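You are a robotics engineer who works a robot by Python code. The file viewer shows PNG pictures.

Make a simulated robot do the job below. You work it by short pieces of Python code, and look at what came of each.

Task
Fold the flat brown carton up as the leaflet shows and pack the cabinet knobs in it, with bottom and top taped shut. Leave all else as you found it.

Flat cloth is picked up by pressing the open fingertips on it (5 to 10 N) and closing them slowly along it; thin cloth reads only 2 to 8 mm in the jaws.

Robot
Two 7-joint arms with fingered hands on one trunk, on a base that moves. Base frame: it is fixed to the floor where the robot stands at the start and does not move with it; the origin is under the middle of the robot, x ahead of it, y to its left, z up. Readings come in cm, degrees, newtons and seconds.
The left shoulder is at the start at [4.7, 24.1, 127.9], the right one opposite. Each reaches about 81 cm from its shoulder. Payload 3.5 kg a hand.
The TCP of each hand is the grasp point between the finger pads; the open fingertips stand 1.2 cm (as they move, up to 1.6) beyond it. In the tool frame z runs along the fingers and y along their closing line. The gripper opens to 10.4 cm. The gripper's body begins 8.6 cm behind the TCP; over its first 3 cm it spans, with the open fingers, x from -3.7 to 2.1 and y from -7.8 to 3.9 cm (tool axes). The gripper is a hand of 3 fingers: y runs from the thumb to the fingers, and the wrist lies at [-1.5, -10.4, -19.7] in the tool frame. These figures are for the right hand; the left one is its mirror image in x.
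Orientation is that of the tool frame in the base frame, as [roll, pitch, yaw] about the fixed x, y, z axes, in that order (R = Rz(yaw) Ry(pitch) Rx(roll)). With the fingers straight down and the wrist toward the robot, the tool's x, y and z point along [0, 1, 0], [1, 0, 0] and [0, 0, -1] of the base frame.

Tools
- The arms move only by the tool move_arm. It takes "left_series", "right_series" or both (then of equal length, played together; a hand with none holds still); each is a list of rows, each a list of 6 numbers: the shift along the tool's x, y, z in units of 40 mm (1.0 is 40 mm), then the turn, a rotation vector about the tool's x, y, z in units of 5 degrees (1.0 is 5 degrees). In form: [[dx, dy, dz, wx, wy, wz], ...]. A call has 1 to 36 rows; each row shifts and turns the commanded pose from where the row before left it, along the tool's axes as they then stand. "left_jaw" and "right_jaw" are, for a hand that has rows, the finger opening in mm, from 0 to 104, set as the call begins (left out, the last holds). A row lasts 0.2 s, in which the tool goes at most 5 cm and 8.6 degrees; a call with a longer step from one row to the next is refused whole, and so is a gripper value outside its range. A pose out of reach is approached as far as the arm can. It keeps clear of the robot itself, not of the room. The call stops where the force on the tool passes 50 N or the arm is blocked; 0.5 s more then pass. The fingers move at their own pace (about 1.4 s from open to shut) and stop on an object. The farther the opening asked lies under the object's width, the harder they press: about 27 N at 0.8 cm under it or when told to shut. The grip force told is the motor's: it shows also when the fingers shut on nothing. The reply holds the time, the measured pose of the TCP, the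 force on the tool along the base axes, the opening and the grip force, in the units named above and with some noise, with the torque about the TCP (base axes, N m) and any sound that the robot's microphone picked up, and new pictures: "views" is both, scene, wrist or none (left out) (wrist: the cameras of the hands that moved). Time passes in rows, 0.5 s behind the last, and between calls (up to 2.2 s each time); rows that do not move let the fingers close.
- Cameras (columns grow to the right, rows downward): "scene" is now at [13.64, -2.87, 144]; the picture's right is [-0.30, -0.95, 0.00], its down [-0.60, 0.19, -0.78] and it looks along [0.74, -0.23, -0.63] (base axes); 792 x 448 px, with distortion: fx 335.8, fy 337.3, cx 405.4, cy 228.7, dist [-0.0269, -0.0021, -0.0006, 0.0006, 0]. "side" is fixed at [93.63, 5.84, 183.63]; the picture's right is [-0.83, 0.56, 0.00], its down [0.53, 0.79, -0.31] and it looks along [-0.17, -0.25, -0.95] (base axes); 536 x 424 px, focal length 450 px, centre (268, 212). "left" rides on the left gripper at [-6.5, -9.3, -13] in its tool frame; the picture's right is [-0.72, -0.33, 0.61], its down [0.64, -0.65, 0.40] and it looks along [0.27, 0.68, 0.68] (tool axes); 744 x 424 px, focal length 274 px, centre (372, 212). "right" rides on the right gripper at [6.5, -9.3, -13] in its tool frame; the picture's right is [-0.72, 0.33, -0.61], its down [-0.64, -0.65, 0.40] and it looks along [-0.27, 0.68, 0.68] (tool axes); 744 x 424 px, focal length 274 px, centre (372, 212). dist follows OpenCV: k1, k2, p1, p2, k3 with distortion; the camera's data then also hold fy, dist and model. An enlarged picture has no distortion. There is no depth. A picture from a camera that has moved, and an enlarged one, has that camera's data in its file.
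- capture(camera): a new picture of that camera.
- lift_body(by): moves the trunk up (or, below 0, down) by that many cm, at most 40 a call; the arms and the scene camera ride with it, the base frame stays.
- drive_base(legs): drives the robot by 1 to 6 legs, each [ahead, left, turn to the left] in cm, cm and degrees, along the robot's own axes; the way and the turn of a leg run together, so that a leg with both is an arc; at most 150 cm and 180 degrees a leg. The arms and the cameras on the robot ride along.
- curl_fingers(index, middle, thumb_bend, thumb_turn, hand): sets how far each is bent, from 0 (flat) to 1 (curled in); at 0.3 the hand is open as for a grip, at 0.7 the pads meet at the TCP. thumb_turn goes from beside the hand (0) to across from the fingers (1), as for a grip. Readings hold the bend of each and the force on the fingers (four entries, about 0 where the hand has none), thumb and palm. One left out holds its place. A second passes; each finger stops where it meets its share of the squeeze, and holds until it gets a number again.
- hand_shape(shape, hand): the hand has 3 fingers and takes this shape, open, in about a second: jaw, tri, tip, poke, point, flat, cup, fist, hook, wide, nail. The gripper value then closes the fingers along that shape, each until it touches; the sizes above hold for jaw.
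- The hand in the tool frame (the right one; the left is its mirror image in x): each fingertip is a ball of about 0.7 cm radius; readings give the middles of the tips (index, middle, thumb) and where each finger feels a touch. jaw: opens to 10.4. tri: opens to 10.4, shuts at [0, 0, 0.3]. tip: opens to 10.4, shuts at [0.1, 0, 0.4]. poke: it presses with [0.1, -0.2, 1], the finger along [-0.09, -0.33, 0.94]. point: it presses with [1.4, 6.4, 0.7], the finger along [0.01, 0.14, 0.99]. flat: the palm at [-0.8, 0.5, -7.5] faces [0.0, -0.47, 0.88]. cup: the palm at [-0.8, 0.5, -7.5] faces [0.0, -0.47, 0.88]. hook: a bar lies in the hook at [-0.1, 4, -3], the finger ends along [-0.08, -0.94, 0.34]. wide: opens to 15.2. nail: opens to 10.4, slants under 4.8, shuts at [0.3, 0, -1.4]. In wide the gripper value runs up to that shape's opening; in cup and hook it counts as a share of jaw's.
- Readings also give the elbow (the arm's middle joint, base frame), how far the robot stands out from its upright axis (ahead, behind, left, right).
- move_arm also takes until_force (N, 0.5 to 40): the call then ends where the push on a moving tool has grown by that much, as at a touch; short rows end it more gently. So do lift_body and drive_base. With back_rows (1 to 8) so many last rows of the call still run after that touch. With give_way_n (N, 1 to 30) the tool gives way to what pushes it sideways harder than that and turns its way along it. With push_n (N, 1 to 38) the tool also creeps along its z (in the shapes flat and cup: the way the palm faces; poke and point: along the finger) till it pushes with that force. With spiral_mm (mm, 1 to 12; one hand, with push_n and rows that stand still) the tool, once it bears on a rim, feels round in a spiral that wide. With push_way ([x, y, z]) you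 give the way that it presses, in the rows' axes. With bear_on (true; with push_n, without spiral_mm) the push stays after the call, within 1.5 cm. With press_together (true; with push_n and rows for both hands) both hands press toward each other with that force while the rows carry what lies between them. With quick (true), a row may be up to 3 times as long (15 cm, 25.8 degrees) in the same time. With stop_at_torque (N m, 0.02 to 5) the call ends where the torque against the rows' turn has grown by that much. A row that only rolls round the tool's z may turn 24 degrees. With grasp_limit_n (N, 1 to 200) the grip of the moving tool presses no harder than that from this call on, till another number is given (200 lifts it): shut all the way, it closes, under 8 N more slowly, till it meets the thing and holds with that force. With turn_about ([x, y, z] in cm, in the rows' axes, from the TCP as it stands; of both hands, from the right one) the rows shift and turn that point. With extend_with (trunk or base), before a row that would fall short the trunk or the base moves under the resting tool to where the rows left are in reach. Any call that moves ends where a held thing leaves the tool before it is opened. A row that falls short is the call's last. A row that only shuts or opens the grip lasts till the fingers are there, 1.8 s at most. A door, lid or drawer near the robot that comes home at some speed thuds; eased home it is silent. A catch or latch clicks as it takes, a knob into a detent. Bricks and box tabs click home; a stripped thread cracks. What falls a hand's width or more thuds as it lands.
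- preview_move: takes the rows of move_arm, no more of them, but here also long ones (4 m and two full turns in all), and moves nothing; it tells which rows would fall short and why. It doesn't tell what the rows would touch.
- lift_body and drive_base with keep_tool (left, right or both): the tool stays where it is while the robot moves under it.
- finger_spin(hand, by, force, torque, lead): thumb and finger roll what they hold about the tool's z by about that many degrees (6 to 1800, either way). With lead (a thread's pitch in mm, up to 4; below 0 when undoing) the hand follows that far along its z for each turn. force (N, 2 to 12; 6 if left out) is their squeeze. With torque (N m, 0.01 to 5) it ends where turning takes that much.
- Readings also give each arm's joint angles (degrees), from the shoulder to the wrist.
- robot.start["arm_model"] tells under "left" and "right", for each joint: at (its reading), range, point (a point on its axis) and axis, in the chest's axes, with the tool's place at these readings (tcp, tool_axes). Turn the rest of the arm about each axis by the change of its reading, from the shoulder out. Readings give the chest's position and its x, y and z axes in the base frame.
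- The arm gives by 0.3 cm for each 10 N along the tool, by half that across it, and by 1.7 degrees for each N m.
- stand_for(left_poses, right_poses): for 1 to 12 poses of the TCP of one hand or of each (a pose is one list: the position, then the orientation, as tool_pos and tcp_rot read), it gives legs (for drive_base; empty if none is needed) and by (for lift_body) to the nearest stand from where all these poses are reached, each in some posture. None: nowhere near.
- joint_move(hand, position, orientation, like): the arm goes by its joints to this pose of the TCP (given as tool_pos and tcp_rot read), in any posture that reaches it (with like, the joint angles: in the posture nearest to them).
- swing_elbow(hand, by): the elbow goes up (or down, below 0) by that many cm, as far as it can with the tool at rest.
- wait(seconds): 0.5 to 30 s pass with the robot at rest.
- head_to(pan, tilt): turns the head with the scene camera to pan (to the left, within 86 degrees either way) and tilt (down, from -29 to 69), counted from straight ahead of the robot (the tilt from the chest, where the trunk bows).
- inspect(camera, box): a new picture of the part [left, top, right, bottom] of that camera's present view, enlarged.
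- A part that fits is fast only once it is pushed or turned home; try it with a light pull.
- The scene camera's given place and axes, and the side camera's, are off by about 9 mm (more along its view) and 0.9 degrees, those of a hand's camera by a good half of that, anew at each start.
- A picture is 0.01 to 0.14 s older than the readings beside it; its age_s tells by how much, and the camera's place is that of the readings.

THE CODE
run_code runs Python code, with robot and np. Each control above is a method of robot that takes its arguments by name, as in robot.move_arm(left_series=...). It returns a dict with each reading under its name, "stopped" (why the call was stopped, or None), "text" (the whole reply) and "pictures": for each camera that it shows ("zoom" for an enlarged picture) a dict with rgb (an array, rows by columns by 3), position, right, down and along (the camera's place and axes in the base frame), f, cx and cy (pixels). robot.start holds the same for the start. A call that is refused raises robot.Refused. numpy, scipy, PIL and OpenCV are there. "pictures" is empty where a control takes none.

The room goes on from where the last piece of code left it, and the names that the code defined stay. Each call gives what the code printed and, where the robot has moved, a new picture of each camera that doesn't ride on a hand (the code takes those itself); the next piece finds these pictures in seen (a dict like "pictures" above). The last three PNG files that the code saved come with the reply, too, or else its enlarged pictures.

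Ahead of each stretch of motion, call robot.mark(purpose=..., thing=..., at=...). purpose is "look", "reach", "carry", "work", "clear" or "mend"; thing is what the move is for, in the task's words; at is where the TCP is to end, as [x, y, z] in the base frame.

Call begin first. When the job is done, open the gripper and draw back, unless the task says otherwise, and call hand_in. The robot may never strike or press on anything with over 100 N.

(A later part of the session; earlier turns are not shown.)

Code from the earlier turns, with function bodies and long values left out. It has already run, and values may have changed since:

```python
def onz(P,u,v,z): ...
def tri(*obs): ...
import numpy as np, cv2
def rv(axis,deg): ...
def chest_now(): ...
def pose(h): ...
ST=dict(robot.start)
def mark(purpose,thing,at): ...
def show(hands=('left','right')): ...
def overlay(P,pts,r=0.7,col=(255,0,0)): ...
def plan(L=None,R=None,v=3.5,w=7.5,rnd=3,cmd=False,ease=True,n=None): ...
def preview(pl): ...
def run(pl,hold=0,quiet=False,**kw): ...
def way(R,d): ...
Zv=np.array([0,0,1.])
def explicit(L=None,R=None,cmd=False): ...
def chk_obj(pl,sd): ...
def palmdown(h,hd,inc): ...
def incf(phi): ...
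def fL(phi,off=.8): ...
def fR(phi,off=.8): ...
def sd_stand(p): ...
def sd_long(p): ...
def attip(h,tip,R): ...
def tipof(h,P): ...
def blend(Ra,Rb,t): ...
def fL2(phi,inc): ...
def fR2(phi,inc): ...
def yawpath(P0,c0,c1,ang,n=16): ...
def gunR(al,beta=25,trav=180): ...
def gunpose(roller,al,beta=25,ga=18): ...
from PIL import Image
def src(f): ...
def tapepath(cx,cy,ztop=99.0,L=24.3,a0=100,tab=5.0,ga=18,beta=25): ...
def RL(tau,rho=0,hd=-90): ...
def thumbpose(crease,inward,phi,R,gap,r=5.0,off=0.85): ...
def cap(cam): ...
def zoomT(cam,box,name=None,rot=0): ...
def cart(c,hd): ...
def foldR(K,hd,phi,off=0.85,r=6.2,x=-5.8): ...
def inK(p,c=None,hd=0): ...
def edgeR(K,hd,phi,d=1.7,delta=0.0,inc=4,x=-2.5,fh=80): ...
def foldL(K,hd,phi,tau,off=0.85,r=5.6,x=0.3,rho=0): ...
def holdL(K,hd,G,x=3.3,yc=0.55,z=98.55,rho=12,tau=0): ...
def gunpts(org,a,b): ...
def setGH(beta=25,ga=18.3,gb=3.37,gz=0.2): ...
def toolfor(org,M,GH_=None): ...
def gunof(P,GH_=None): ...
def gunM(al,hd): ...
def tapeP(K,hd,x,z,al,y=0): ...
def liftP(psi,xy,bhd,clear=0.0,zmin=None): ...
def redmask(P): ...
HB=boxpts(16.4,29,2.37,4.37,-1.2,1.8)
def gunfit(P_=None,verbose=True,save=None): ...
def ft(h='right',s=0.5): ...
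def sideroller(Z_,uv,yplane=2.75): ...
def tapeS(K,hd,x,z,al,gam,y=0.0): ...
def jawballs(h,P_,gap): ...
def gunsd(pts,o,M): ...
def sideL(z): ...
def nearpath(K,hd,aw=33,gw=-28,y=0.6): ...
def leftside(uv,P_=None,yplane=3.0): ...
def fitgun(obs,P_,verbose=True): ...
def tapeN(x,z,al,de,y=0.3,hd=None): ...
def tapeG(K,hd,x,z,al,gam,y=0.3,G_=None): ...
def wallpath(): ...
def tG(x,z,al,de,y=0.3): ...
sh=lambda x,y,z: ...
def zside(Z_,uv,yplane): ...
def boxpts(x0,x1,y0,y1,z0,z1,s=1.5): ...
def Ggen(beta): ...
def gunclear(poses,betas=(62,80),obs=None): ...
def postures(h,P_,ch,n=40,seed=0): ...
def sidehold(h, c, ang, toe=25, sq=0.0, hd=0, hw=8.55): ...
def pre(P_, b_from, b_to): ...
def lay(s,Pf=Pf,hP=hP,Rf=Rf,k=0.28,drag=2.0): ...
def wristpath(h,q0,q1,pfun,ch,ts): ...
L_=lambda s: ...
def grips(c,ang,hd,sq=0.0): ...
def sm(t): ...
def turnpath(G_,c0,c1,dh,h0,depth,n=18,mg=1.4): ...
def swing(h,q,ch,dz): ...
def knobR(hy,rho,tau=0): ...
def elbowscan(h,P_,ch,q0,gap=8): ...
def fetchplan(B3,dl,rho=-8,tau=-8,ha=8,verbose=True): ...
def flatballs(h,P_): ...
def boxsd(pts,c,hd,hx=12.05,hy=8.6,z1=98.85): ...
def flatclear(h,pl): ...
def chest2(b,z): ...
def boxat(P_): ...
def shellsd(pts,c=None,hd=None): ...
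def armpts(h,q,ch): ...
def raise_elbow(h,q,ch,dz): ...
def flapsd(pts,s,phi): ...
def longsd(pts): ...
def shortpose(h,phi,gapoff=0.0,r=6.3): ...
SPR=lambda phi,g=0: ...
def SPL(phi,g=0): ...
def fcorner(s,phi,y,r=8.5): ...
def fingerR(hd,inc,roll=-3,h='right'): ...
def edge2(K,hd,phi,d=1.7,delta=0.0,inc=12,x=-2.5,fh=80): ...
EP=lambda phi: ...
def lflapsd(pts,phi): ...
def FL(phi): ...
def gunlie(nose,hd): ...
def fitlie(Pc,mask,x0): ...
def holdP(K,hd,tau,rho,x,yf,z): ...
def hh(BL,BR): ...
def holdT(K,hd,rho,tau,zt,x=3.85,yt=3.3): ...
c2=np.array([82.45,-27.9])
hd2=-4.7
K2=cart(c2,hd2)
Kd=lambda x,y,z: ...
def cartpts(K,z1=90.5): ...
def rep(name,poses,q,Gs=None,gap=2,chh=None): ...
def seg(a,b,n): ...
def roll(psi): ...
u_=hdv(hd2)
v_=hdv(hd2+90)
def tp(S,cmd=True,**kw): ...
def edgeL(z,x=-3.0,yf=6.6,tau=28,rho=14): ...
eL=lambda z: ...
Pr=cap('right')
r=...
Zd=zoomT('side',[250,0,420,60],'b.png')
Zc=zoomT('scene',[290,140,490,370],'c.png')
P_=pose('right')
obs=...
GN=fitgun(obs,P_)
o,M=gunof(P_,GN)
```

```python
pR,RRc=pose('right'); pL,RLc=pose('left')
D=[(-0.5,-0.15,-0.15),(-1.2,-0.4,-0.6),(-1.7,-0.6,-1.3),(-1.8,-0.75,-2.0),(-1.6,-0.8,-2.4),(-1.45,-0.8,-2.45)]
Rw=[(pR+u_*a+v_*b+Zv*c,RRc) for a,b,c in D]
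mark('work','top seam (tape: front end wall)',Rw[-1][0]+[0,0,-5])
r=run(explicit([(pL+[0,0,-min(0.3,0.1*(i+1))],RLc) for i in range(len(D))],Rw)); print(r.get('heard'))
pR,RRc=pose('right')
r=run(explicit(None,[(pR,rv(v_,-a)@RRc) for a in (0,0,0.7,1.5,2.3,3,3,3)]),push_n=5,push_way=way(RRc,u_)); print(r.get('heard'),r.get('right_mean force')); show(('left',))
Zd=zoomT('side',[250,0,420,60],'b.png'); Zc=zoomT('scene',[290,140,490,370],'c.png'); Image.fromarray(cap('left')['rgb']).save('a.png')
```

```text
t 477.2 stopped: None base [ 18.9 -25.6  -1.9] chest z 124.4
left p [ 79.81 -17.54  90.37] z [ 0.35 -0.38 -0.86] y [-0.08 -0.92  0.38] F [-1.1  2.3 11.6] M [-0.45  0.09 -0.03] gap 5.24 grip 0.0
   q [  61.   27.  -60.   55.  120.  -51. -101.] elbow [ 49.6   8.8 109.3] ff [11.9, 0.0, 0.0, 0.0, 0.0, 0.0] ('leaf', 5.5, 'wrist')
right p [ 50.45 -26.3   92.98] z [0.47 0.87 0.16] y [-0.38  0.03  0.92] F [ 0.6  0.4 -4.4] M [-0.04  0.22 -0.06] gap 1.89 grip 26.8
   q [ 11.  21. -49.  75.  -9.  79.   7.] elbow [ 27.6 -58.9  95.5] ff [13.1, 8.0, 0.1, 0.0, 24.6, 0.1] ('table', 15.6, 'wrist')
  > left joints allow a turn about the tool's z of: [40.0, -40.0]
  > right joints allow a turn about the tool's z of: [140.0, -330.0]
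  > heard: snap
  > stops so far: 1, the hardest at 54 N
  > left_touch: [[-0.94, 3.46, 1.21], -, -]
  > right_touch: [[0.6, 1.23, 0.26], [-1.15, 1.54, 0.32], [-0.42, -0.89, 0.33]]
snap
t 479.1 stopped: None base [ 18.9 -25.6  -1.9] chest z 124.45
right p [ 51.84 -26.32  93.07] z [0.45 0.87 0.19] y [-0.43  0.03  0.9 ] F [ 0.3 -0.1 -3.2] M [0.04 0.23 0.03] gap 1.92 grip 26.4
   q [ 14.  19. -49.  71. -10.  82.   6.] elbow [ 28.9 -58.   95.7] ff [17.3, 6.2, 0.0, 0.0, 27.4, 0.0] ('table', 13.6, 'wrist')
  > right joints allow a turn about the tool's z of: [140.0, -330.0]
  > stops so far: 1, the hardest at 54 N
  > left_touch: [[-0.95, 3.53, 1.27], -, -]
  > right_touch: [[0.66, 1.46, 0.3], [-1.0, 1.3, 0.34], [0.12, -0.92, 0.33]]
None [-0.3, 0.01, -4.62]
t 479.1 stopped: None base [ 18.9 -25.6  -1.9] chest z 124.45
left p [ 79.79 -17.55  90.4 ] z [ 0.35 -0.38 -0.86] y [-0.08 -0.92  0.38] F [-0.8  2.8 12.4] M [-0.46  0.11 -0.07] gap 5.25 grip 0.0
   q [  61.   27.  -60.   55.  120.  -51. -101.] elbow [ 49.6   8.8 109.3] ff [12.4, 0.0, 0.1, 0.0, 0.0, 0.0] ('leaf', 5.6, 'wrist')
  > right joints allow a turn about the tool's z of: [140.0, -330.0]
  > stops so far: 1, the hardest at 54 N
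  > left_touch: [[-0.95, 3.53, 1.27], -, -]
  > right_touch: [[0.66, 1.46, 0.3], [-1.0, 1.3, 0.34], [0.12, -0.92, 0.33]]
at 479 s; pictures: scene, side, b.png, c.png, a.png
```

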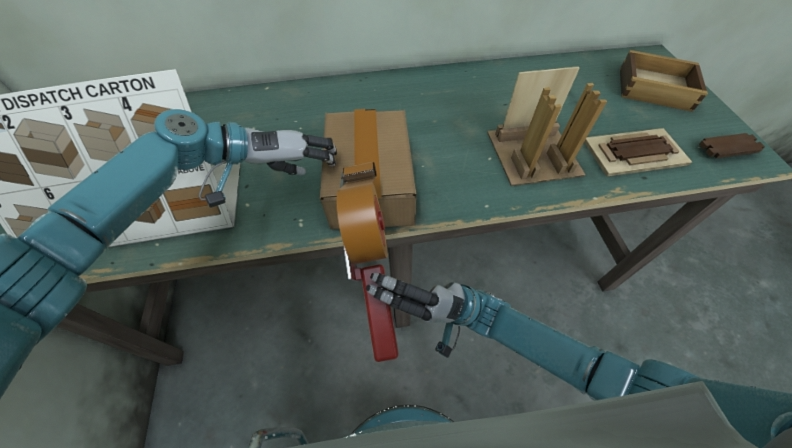

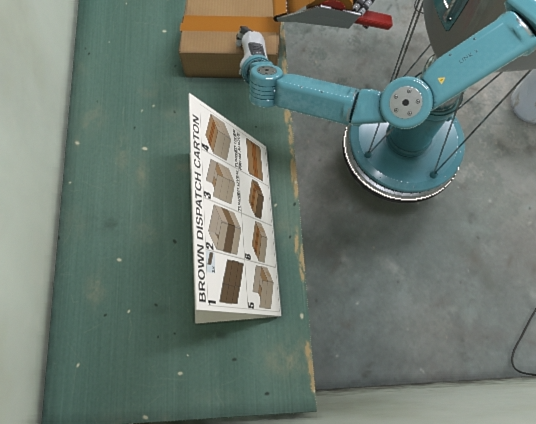

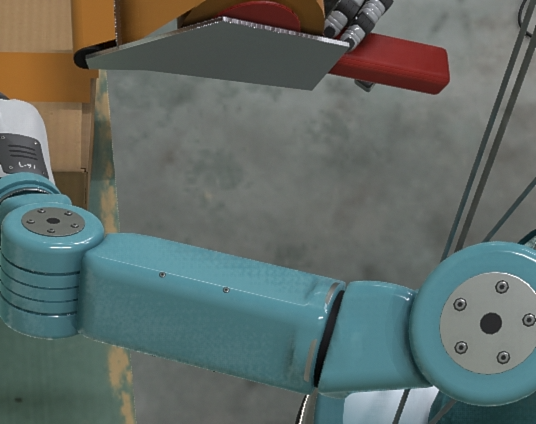

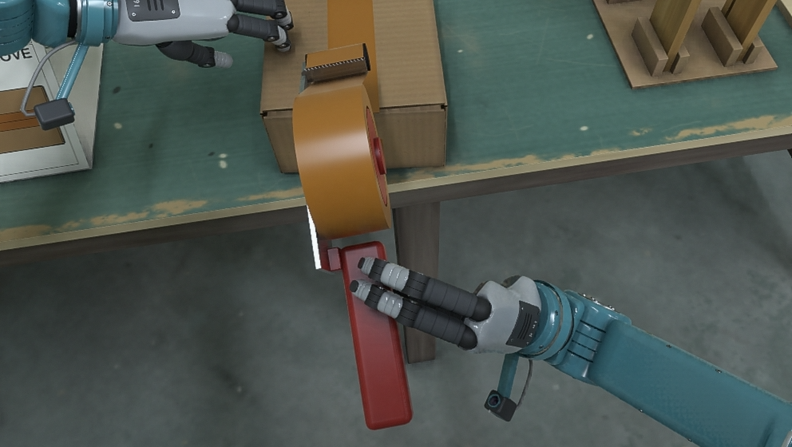

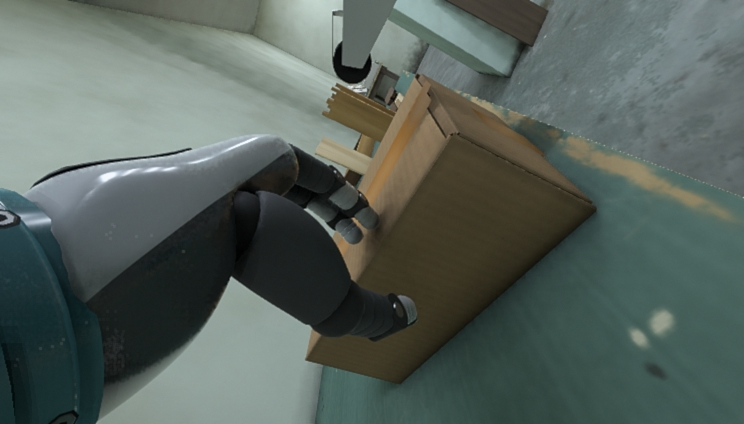

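```python
import inspect
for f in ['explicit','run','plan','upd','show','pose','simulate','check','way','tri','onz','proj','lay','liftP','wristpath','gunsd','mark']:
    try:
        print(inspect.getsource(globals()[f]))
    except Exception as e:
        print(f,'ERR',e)
Ps=cap('scene'); Pl=cap('left'); Pd=cap('side')
Image.fromarray(Ps['rgb']).resize((1584,896)).save('a.png'); Image.fromarray(Pl['rgb']).resize((1488,848)).save('b.png'); Image.fromarray(Pd['rgb']).resize((1072,848)).save('c.png')
```

```text
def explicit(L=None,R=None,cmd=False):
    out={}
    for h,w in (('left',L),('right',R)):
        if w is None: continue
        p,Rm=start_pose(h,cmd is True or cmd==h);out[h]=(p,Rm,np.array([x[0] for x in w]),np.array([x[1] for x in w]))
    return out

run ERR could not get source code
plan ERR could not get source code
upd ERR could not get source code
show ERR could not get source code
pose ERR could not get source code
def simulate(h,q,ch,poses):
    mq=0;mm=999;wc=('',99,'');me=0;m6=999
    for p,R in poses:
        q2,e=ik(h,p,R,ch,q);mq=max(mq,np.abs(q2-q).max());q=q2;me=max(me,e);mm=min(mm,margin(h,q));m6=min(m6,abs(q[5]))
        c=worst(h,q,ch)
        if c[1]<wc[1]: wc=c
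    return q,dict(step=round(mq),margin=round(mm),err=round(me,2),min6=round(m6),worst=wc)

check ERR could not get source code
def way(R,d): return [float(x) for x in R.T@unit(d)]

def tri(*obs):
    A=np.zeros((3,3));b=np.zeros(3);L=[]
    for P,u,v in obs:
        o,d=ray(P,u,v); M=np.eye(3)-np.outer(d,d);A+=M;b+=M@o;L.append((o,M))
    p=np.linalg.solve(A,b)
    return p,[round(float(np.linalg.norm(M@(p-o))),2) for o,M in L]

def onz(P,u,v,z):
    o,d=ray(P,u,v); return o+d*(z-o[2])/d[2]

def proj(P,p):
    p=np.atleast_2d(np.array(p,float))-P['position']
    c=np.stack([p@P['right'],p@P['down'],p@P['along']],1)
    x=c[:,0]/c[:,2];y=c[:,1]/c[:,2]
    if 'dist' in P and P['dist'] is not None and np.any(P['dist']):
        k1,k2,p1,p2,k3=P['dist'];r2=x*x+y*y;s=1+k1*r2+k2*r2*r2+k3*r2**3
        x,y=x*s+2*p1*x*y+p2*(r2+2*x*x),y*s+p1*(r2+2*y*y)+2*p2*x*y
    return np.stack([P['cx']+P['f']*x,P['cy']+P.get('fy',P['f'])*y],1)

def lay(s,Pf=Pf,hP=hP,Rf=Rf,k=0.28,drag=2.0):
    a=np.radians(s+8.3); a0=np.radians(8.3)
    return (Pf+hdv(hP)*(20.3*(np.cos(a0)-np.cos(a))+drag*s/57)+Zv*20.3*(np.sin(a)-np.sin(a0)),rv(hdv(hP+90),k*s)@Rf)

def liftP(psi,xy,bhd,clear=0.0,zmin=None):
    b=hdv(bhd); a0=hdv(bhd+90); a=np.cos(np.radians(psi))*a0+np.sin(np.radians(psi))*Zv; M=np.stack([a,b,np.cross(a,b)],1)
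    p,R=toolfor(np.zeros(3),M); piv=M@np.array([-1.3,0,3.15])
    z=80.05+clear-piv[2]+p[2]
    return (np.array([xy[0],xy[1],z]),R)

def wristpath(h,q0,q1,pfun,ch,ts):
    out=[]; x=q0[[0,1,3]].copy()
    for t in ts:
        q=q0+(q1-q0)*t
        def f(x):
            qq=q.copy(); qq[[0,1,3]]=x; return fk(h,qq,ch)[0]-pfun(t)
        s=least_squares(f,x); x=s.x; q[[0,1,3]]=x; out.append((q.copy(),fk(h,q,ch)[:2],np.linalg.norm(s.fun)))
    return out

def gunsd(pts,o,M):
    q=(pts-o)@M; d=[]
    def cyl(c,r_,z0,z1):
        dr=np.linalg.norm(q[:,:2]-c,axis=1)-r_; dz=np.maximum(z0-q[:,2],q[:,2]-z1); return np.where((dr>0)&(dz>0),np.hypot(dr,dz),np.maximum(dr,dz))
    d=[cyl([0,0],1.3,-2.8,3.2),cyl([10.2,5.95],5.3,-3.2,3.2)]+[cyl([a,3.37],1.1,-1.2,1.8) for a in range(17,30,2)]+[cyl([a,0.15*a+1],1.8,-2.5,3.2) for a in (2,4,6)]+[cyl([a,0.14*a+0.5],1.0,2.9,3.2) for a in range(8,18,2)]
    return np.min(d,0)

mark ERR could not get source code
at 479 s; pictures: a.png, b.png, c.png
```

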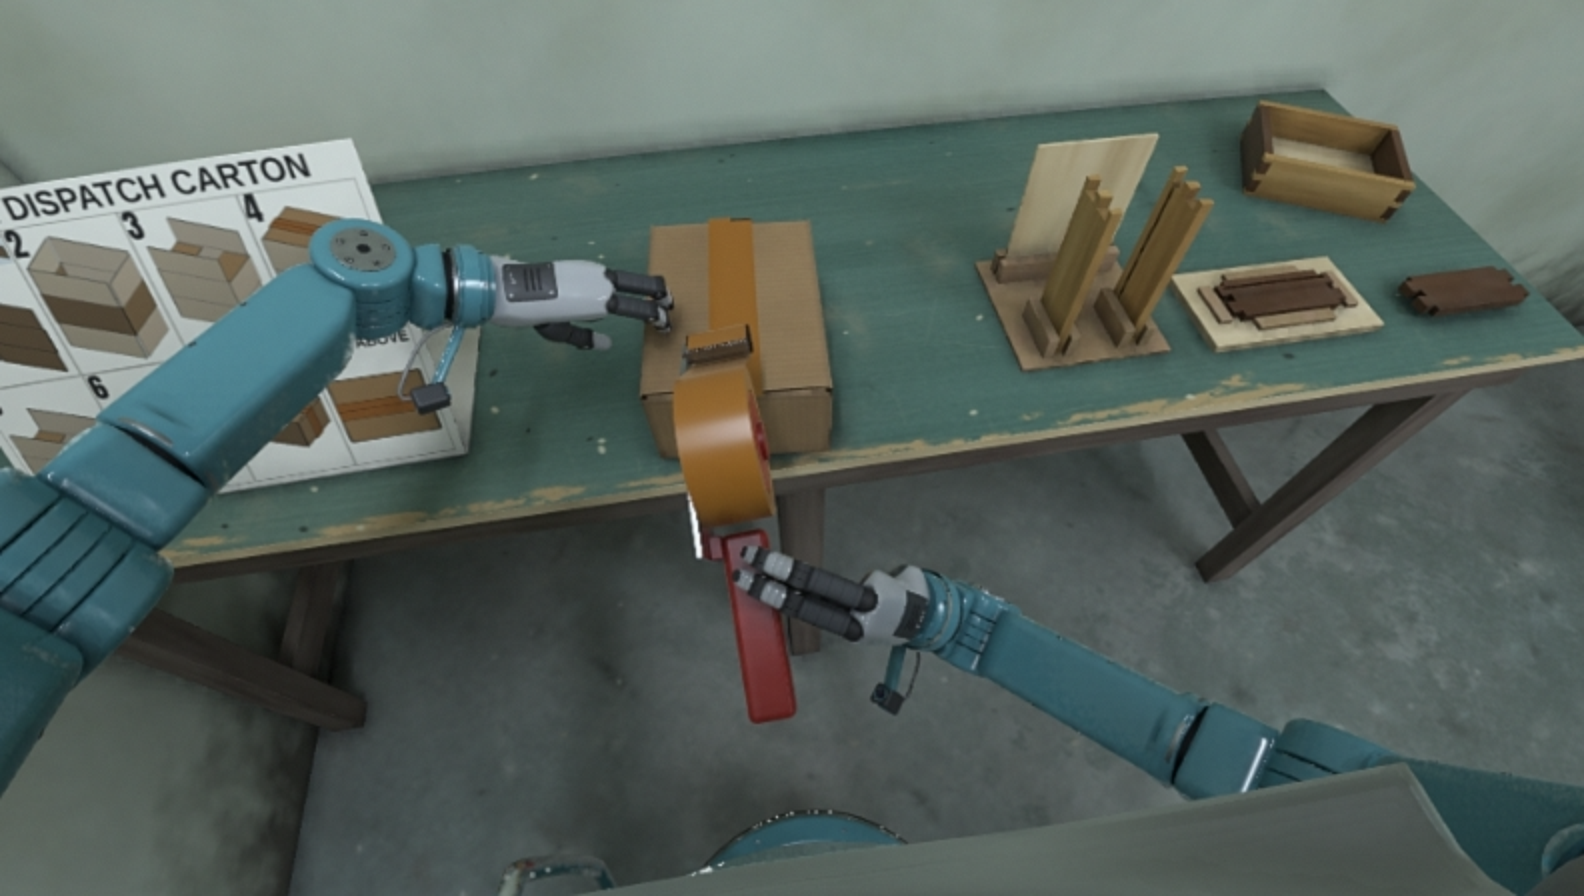

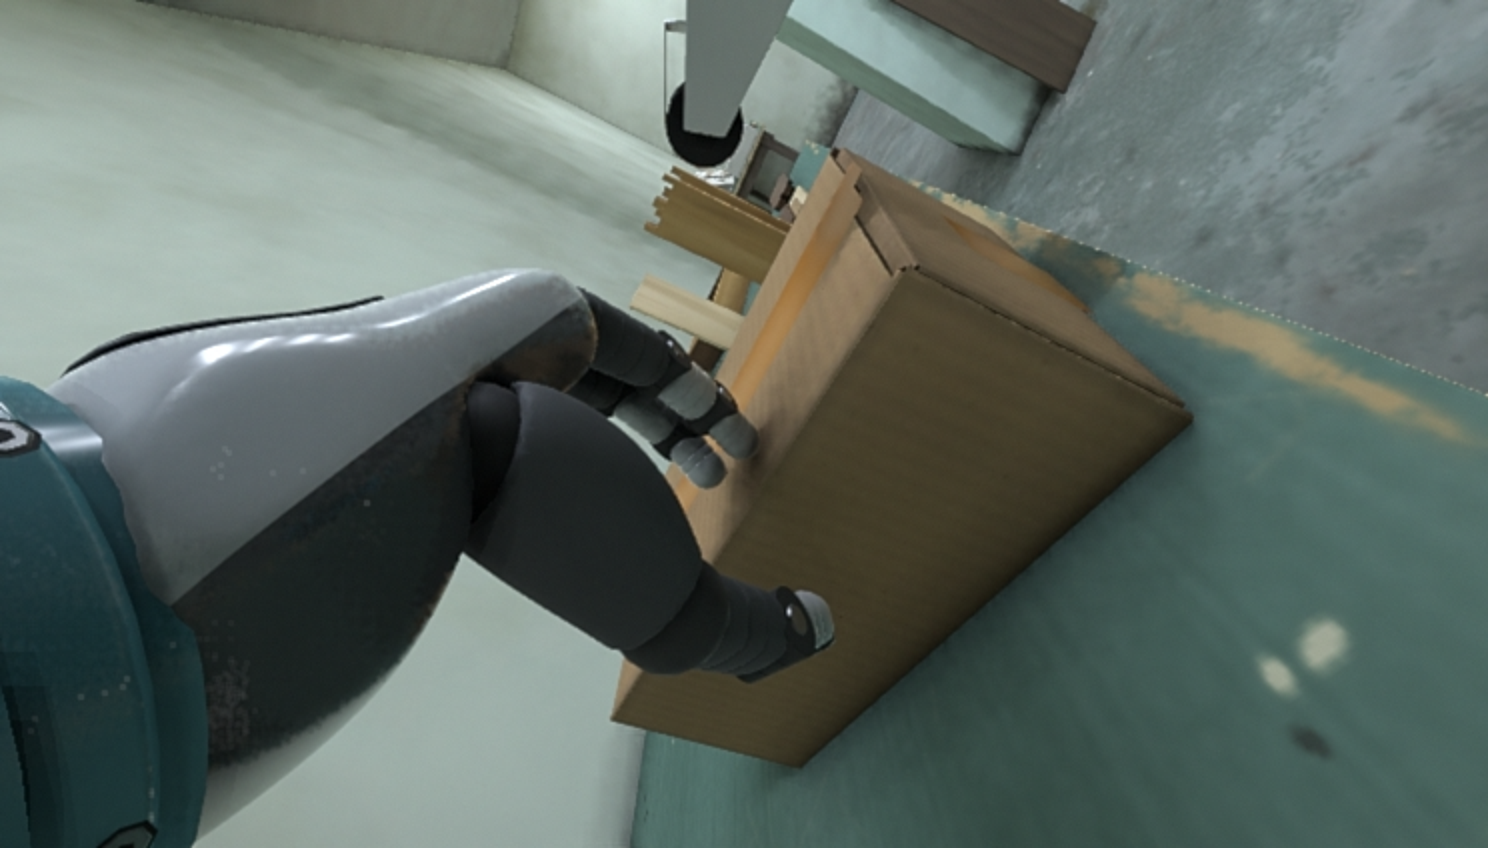

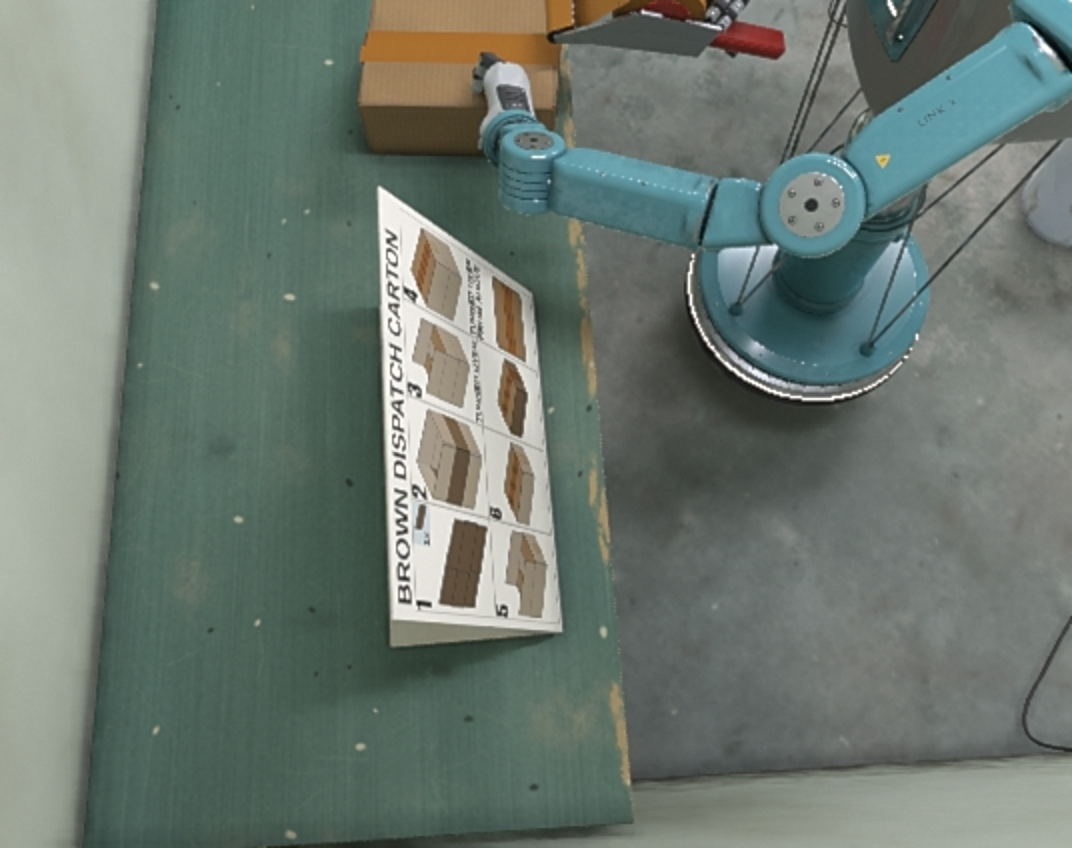

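```python
Za=zoomT('scene',[300,140,460,380],'a.png'); Zb=zoomT('left',[300,0,460,160],'b.png'); Zc=zoomT('side',[255,0,405,60],'c.png')
for Z in (Za,Zb,Zc): print(Z['rgb'].shape)
print(pose('right'),pose('left'))
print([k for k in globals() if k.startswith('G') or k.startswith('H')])
print(HB)
```

```text
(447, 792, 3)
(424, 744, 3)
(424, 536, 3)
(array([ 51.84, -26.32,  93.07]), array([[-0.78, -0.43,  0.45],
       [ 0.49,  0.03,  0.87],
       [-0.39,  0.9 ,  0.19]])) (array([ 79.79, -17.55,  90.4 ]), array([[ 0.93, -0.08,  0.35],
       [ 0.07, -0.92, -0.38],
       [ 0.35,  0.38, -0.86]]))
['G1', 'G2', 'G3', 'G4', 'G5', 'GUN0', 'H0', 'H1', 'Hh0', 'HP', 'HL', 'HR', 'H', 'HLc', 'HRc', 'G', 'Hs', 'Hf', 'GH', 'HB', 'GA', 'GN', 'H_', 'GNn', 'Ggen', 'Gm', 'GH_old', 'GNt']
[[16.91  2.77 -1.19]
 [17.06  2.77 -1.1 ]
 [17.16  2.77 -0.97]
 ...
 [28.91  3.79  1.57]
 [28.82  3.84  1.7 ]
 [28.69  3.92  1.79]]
at 479 s; pictures: a.png, b.png, c.png
```

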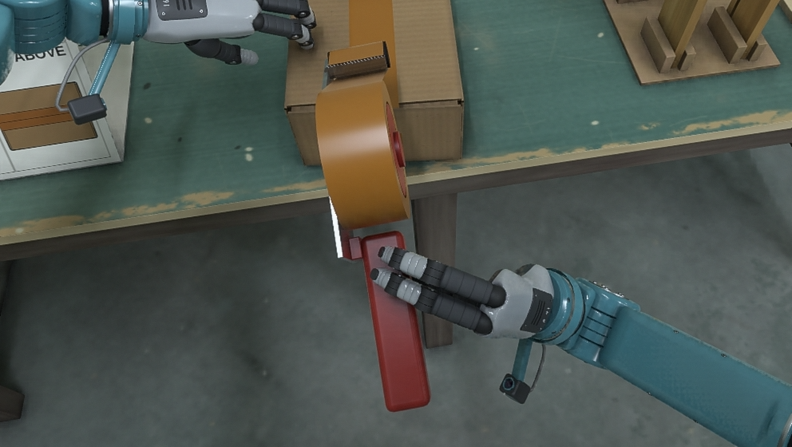

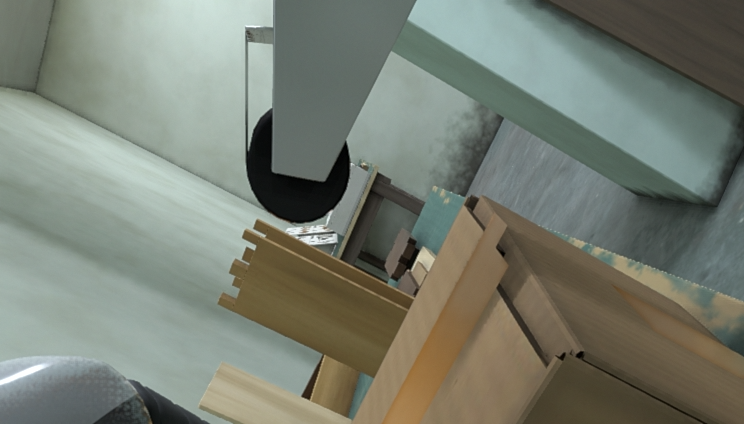

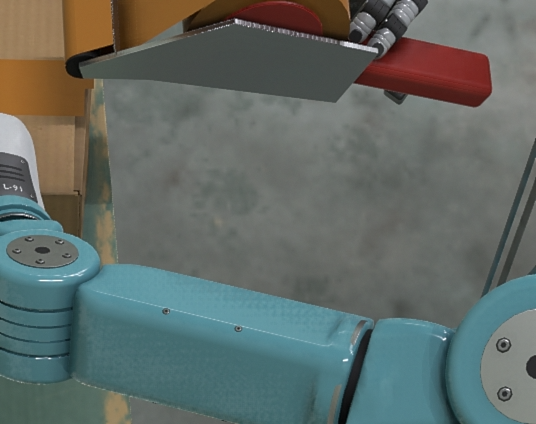

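```python
print(HB.min(0),HB.max(0))
P_=pose('right')
obs=[(Zb,(298,163),(0,0,2.8),0.15),(Zc,(79,66),(0,0,2.8),0.3),(Za,(409,406),(28.9,3.9,0.3),0.2),(Za,(382,235),(17.0,3.9,0.3),0.3),(Zb,(298,163),(0,0,-2.8),0.5),(Za,(398,150),(10.2,5.95,-2.8),0.4)]
Gq=fitgun(obs,P_)
print(tri((Zb,298,163),(Zc,79,66)), inK(tri((Zb,298,163),(Zc,79,66))[0],c2,hd2))
o,M=gunof(P_,Gq); print(np.round(M,2))
def gunwire():
    t=np.linspace(0,2*np.pi,40)
    w=[np.stack([1.17*np.cos(t),1.17*np.sin(t),0*t+z],1) for z in (-2.8,2.8)]+[np.stack([10.2+5.25*np.cos(t),5.95+5.25*np.sin(t),0*t+z],1) for z in (-2.4,2.4)]+[HB[::6]]
    return np.vstack(w)
GW=gunwire()
for Z,n in ((Za,'a'),(Zb,'b'),(Zc,'c')):
    overlay(Z,o+GW@M.T,0.05,(0,255,0)).resize((Z['rgb'].shape[1]*2,Z['rgb'].shape[0]*2)).save(n+'.png')
```

```text
[16.4   2.37 -1.19] [29.    4.37  1.79]
fit [-0.57  0.02  0.34  6.76  5.55  3.18] res [ 0.1  0.3  1.3  0.4 -0.4 -1.2  0.2  1.9 -0.5 -0.9  1.4 -1. ]
roller [-11.7, 0.3, 96.4] alpha -19.9 zg in K [-0.06  0.99 -0.11]
(array([ 71.03, -24.01,  96.15]), [0.21, 0.21]) [-11.7, 2.9, 96.1]
[[-0.94 -0.34  0.03]
 [-0.01  0.11  0.99]
 [-0.34  0.93 -0.11]]
at 479 s; pictures: a.png, b.png, c.png
```

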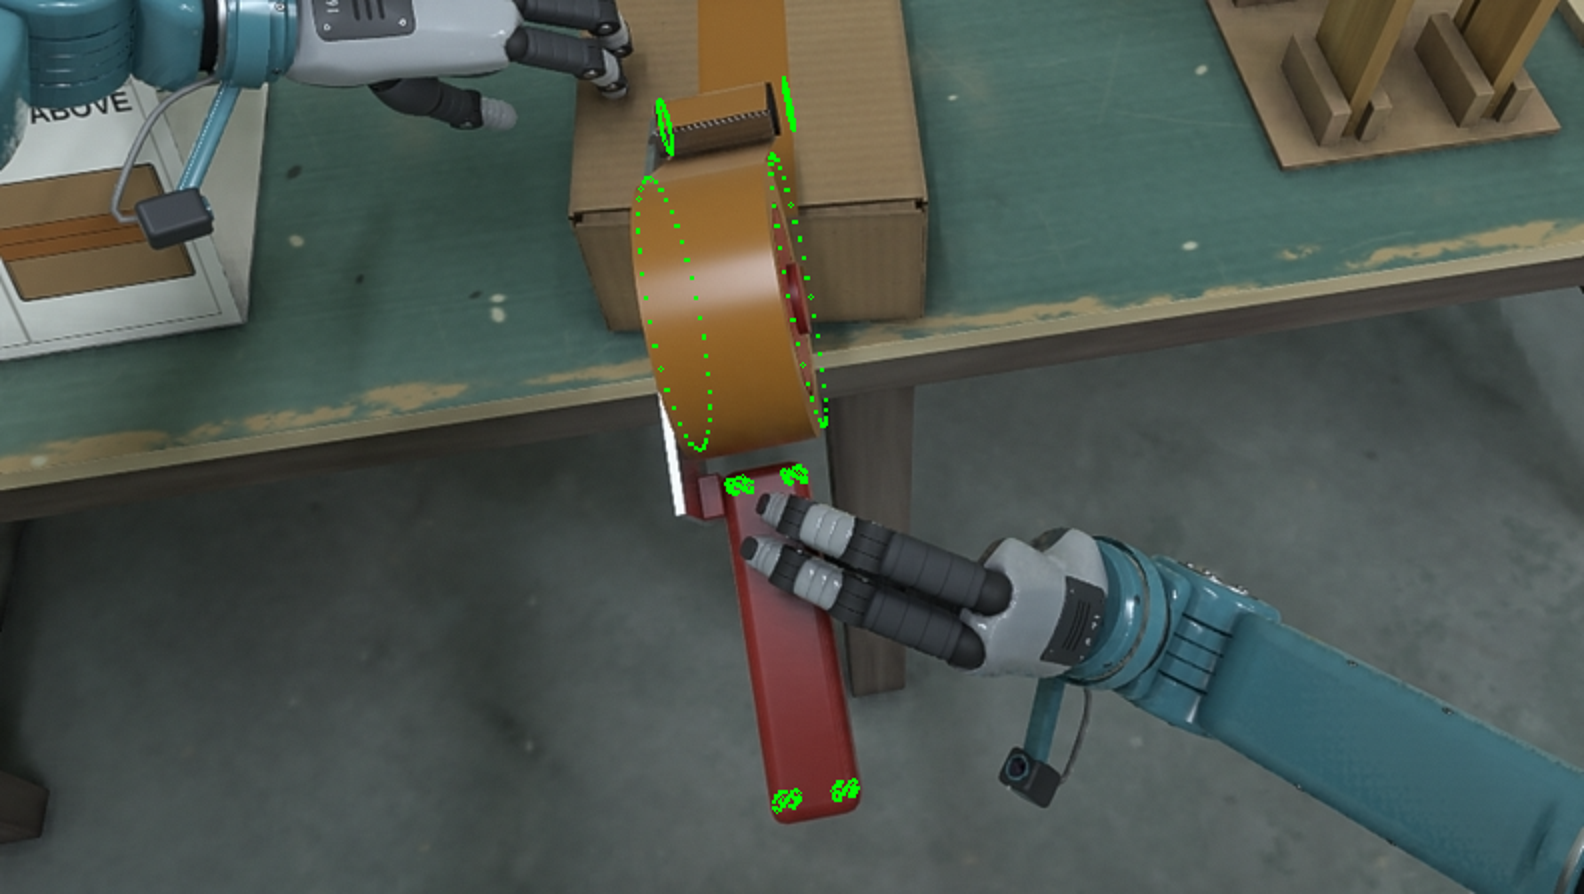

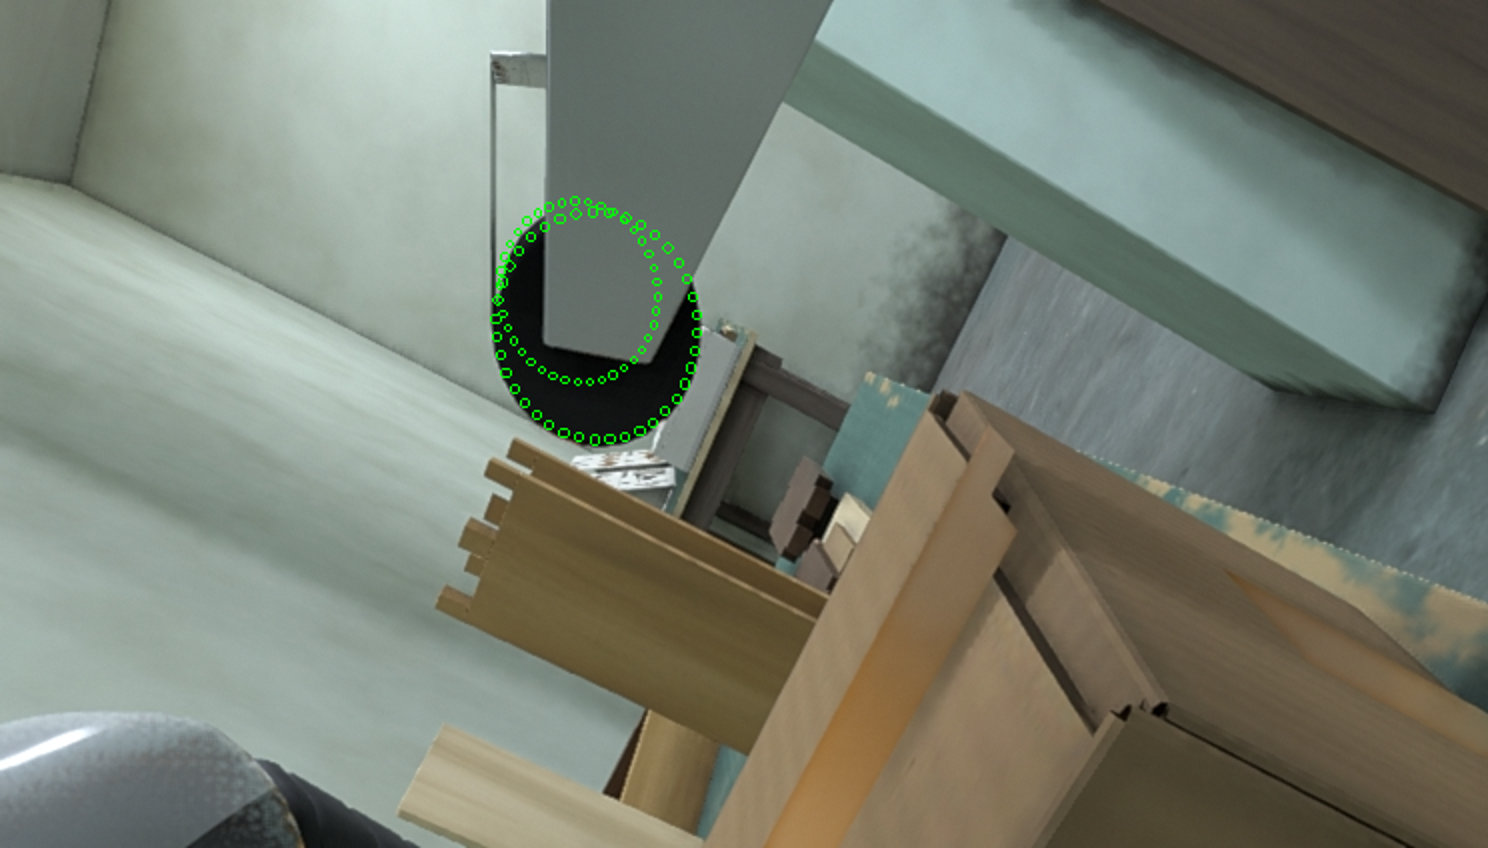

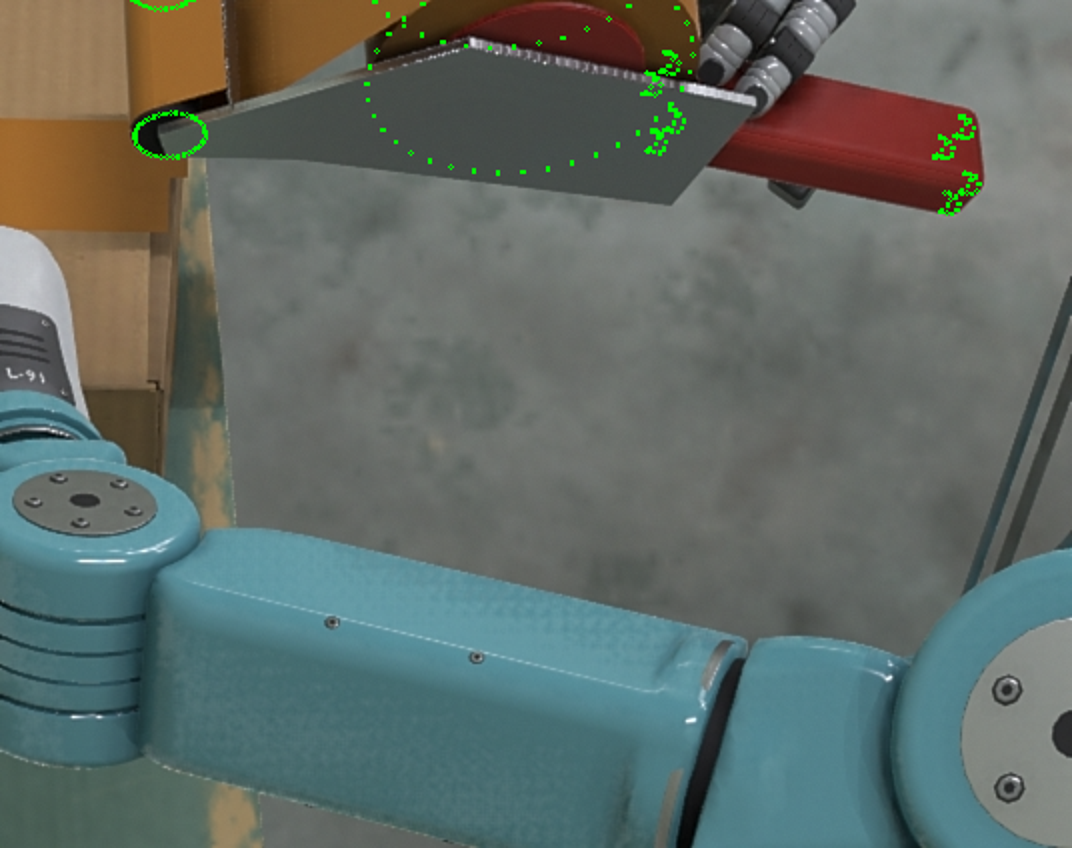

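```python
def tq(x,z,al,y=0.0,G_=None): return toolfor(K2(x,y,z),gunM(al,hd2),G_ or Gq)
ch=chest_now(); q=np.array(ST['right']['joint_angles'] if 'joint_angles' in ST.get('right',{}) else [14,19,-49,71,-10,82,6.]) if isinstance(ST,dict) else None
print(q)
print(list(ST.keys()))
path=[(-12.6,95.8,-19),(-13.5,94.6,-17.5),(-14.0,93.0,-16),(-14.1,91.4,-14.5),(-14.0,90.1,-13),(-13.8,89.3,-12)]
Pp=[tq(*s) for s in path]; Pd_=[tq(-13.2,z,-12) for z in np.linspace(89.3,84,10)]
BL=jawballs('left',pose('left'),5.2)
q2=rep('to wall',Pp,q,[gunof(p,Gq) for p in Pp]); q3=rep('down',Pd_,q2,[gunof(p,Gq) for p in Pd_])
print(Pp[-1])
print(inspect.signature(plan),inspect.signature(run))
```

```text
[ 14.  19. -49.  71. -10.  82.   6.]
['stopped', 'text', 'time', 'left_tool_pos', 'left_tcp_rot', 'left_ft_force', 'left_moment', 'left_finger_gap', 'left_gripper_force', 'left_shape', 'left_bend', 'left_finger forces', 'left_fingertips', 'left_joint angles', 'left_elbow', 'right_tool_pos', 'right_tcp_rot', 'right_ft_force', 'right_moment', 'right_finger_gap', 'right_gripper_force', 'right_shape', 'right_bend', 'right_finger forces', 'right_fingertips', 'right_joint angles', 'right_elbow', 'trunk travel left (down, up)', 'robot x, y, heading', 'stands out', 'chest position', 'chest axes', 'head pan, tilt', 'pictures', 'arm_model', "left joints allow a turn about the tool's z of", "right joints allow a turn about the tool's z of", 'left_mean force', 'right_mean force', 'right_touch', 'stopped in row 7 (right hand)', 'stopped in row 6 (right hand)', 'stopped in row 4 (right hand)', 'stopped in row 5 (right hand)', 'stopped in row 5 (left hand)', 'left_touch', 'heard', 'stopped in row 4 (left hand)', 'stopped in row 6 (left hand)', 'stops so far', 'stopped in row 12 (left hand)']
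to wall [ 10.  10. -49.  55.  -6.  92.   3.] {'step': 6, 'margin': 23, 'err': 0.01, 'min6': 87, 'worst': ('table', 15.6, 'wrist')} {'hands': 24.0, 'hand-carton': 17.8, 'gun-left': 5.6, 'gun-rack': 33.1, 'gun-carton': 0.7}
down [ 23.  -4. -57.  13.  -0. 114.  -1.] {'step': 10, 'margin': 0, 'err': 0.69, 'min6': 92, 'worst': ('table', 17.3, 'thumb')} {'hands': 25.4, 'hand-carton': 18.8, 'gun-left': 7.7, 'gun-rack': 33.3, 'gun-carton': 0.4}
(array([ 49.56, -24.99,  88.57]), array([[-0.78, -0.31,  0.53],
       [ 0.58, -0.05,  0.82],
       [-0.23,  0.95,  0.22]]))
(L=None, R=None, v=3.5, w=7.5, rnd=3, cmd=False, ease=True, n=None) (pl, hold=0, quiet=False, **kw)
at 479 s; pictures: none, as the robot has not moved
```

```python
path=[(-12.6,95.8,-18.5),(-13.5,94.6,-16),(-14.0,93.0,-13),(-14.1,91.4,-10),(-14.0,90.1,-7.5),(-13.8,89.3,-6)]
Pp=[tq(*s) for s in path]; Pd_=[tq(-13.2,z,al) for z,al in zip(np.linspace(89.3,84.3,10),np.linspace(-6,-1,10))]
q2=rep('to wall',Pp,q,[gunof(p,Gq) for p in Pp]); q3=rep('down',Pd_,q2,[gunof(p,Gq) for p in Pd_])
print(Pp[-1],Pd_[-1][0])
print(preview(explicit(None,Pp+Pd_)))
```

```text
to wall [  6.  14. -49.  68.  -3.  81.   6.] {'step': 5, 'margin': 28, 'err': 0.0, 'min6': 81, 'worst': ('table', 15.7, 'wrist')} {'hands': 24.0, 'hand-carton': 17.9, 'gun-left': 5.6, 'gun-rack': 33.1, 'gun-carton': 0.7}
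down [  8.  11. -49.  57.  -2.  85.   9.] {'step': 1, 'margin': 30, 'err': 0.01, 'min6': 81, 'worst': ('table', 18.2, 'thumb')} {'hands': 24.8, 'hand-carton': 18.3, 'gun-left': 7.7, 'gun-rack': 33.3, 'gun-carton': 0.4}
(array([ 49.59, -24.99,  90.58]), array([[-0.8 , -0.21,  0.56],
       [ 0.58, -0.06,  0.81],
       [-0.14,  0.98,  0.17]])) [ 50.37 -25.06  87.25]
every row is in reach
right fingertips at the last pose, as now bent (base frame): [[30.5, -46.4, 89.0], [31.2, -48.0, 89.1], [31.1, -46.9, 85.9]]
None
at 479 s; pictures: scene, side
```

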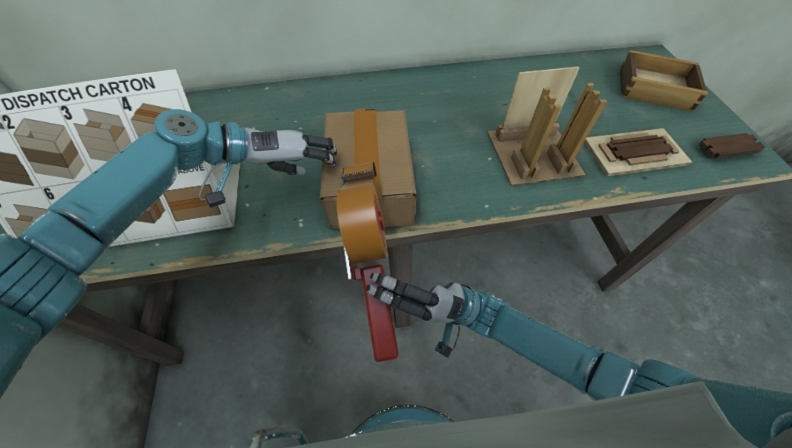

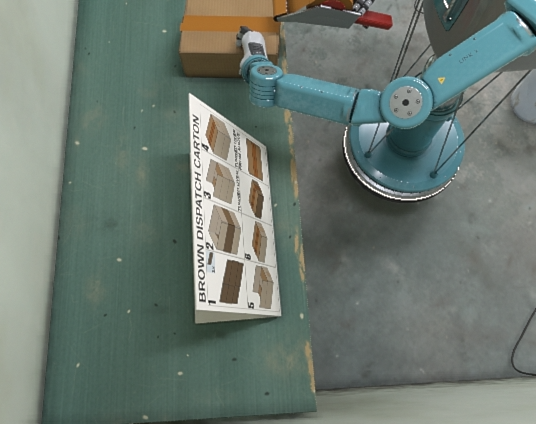

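```python
path=[(-12.6,95.8,-18.5),(-13.5,94.6,-16),(-14.0,93.0,-13),(-14.1,91.4,-10),(-14.0,90.2,-7.5),(-13.8,89.6,-6)]
Pp=[tq(*s) for s in path]
mark('mend','tape gun',Pp[-1][0])
r=run(explicit(None,Pp),hold=1)
Zb=zoomT('left',[380,0,560,180],'b.png'); Za=zoomT('scene',[300,140,460,380],'a.png')
o,M=gunof(pose('right'),Gq)
overlay(Zb,o+GW@M.T,0.04,(0,255,0)).resize((1488,848)).save('b.png'); overlay(Za,o+GW@M.T,0.04,(0,255,0)).resize((1584,894)).save('a.png')
```

```text
t 480.6 stopped: None base [ 18.9 -25.6  -1.9] chest z 124.45
right p [ 49.68 -25.09  90.96] z [0.56 0.81 0.17] y [-0.22 -0.06  0.97] F [-0.5  0.1 -3.3] M [0.05 0.29 0.02] gap 2.0 grip 27.5
   q [  6.  15. -48.  70.  -4.  80.   7.] elbow [ 24.7 -55.5  94.8] ff [18.0, 6.0, 0.0, 0.0, 28.0, 0.0] ('table', 19.9, 'wrist')
  > right joints allow a turn about the tool's z of: [130.0, -130.0]
  > stops so far: 1, the hardest at 54 N
  > left_touch: [[-0.97, 3.42, 1.2], -, -]
  > right_touch: [[0.55, 1.37, 0.36], [-1.04, 1.21, 0.19], [0.17, -0.9, 0.24]]
at 481 s; pictures: scene, side, b.png, a.png
```

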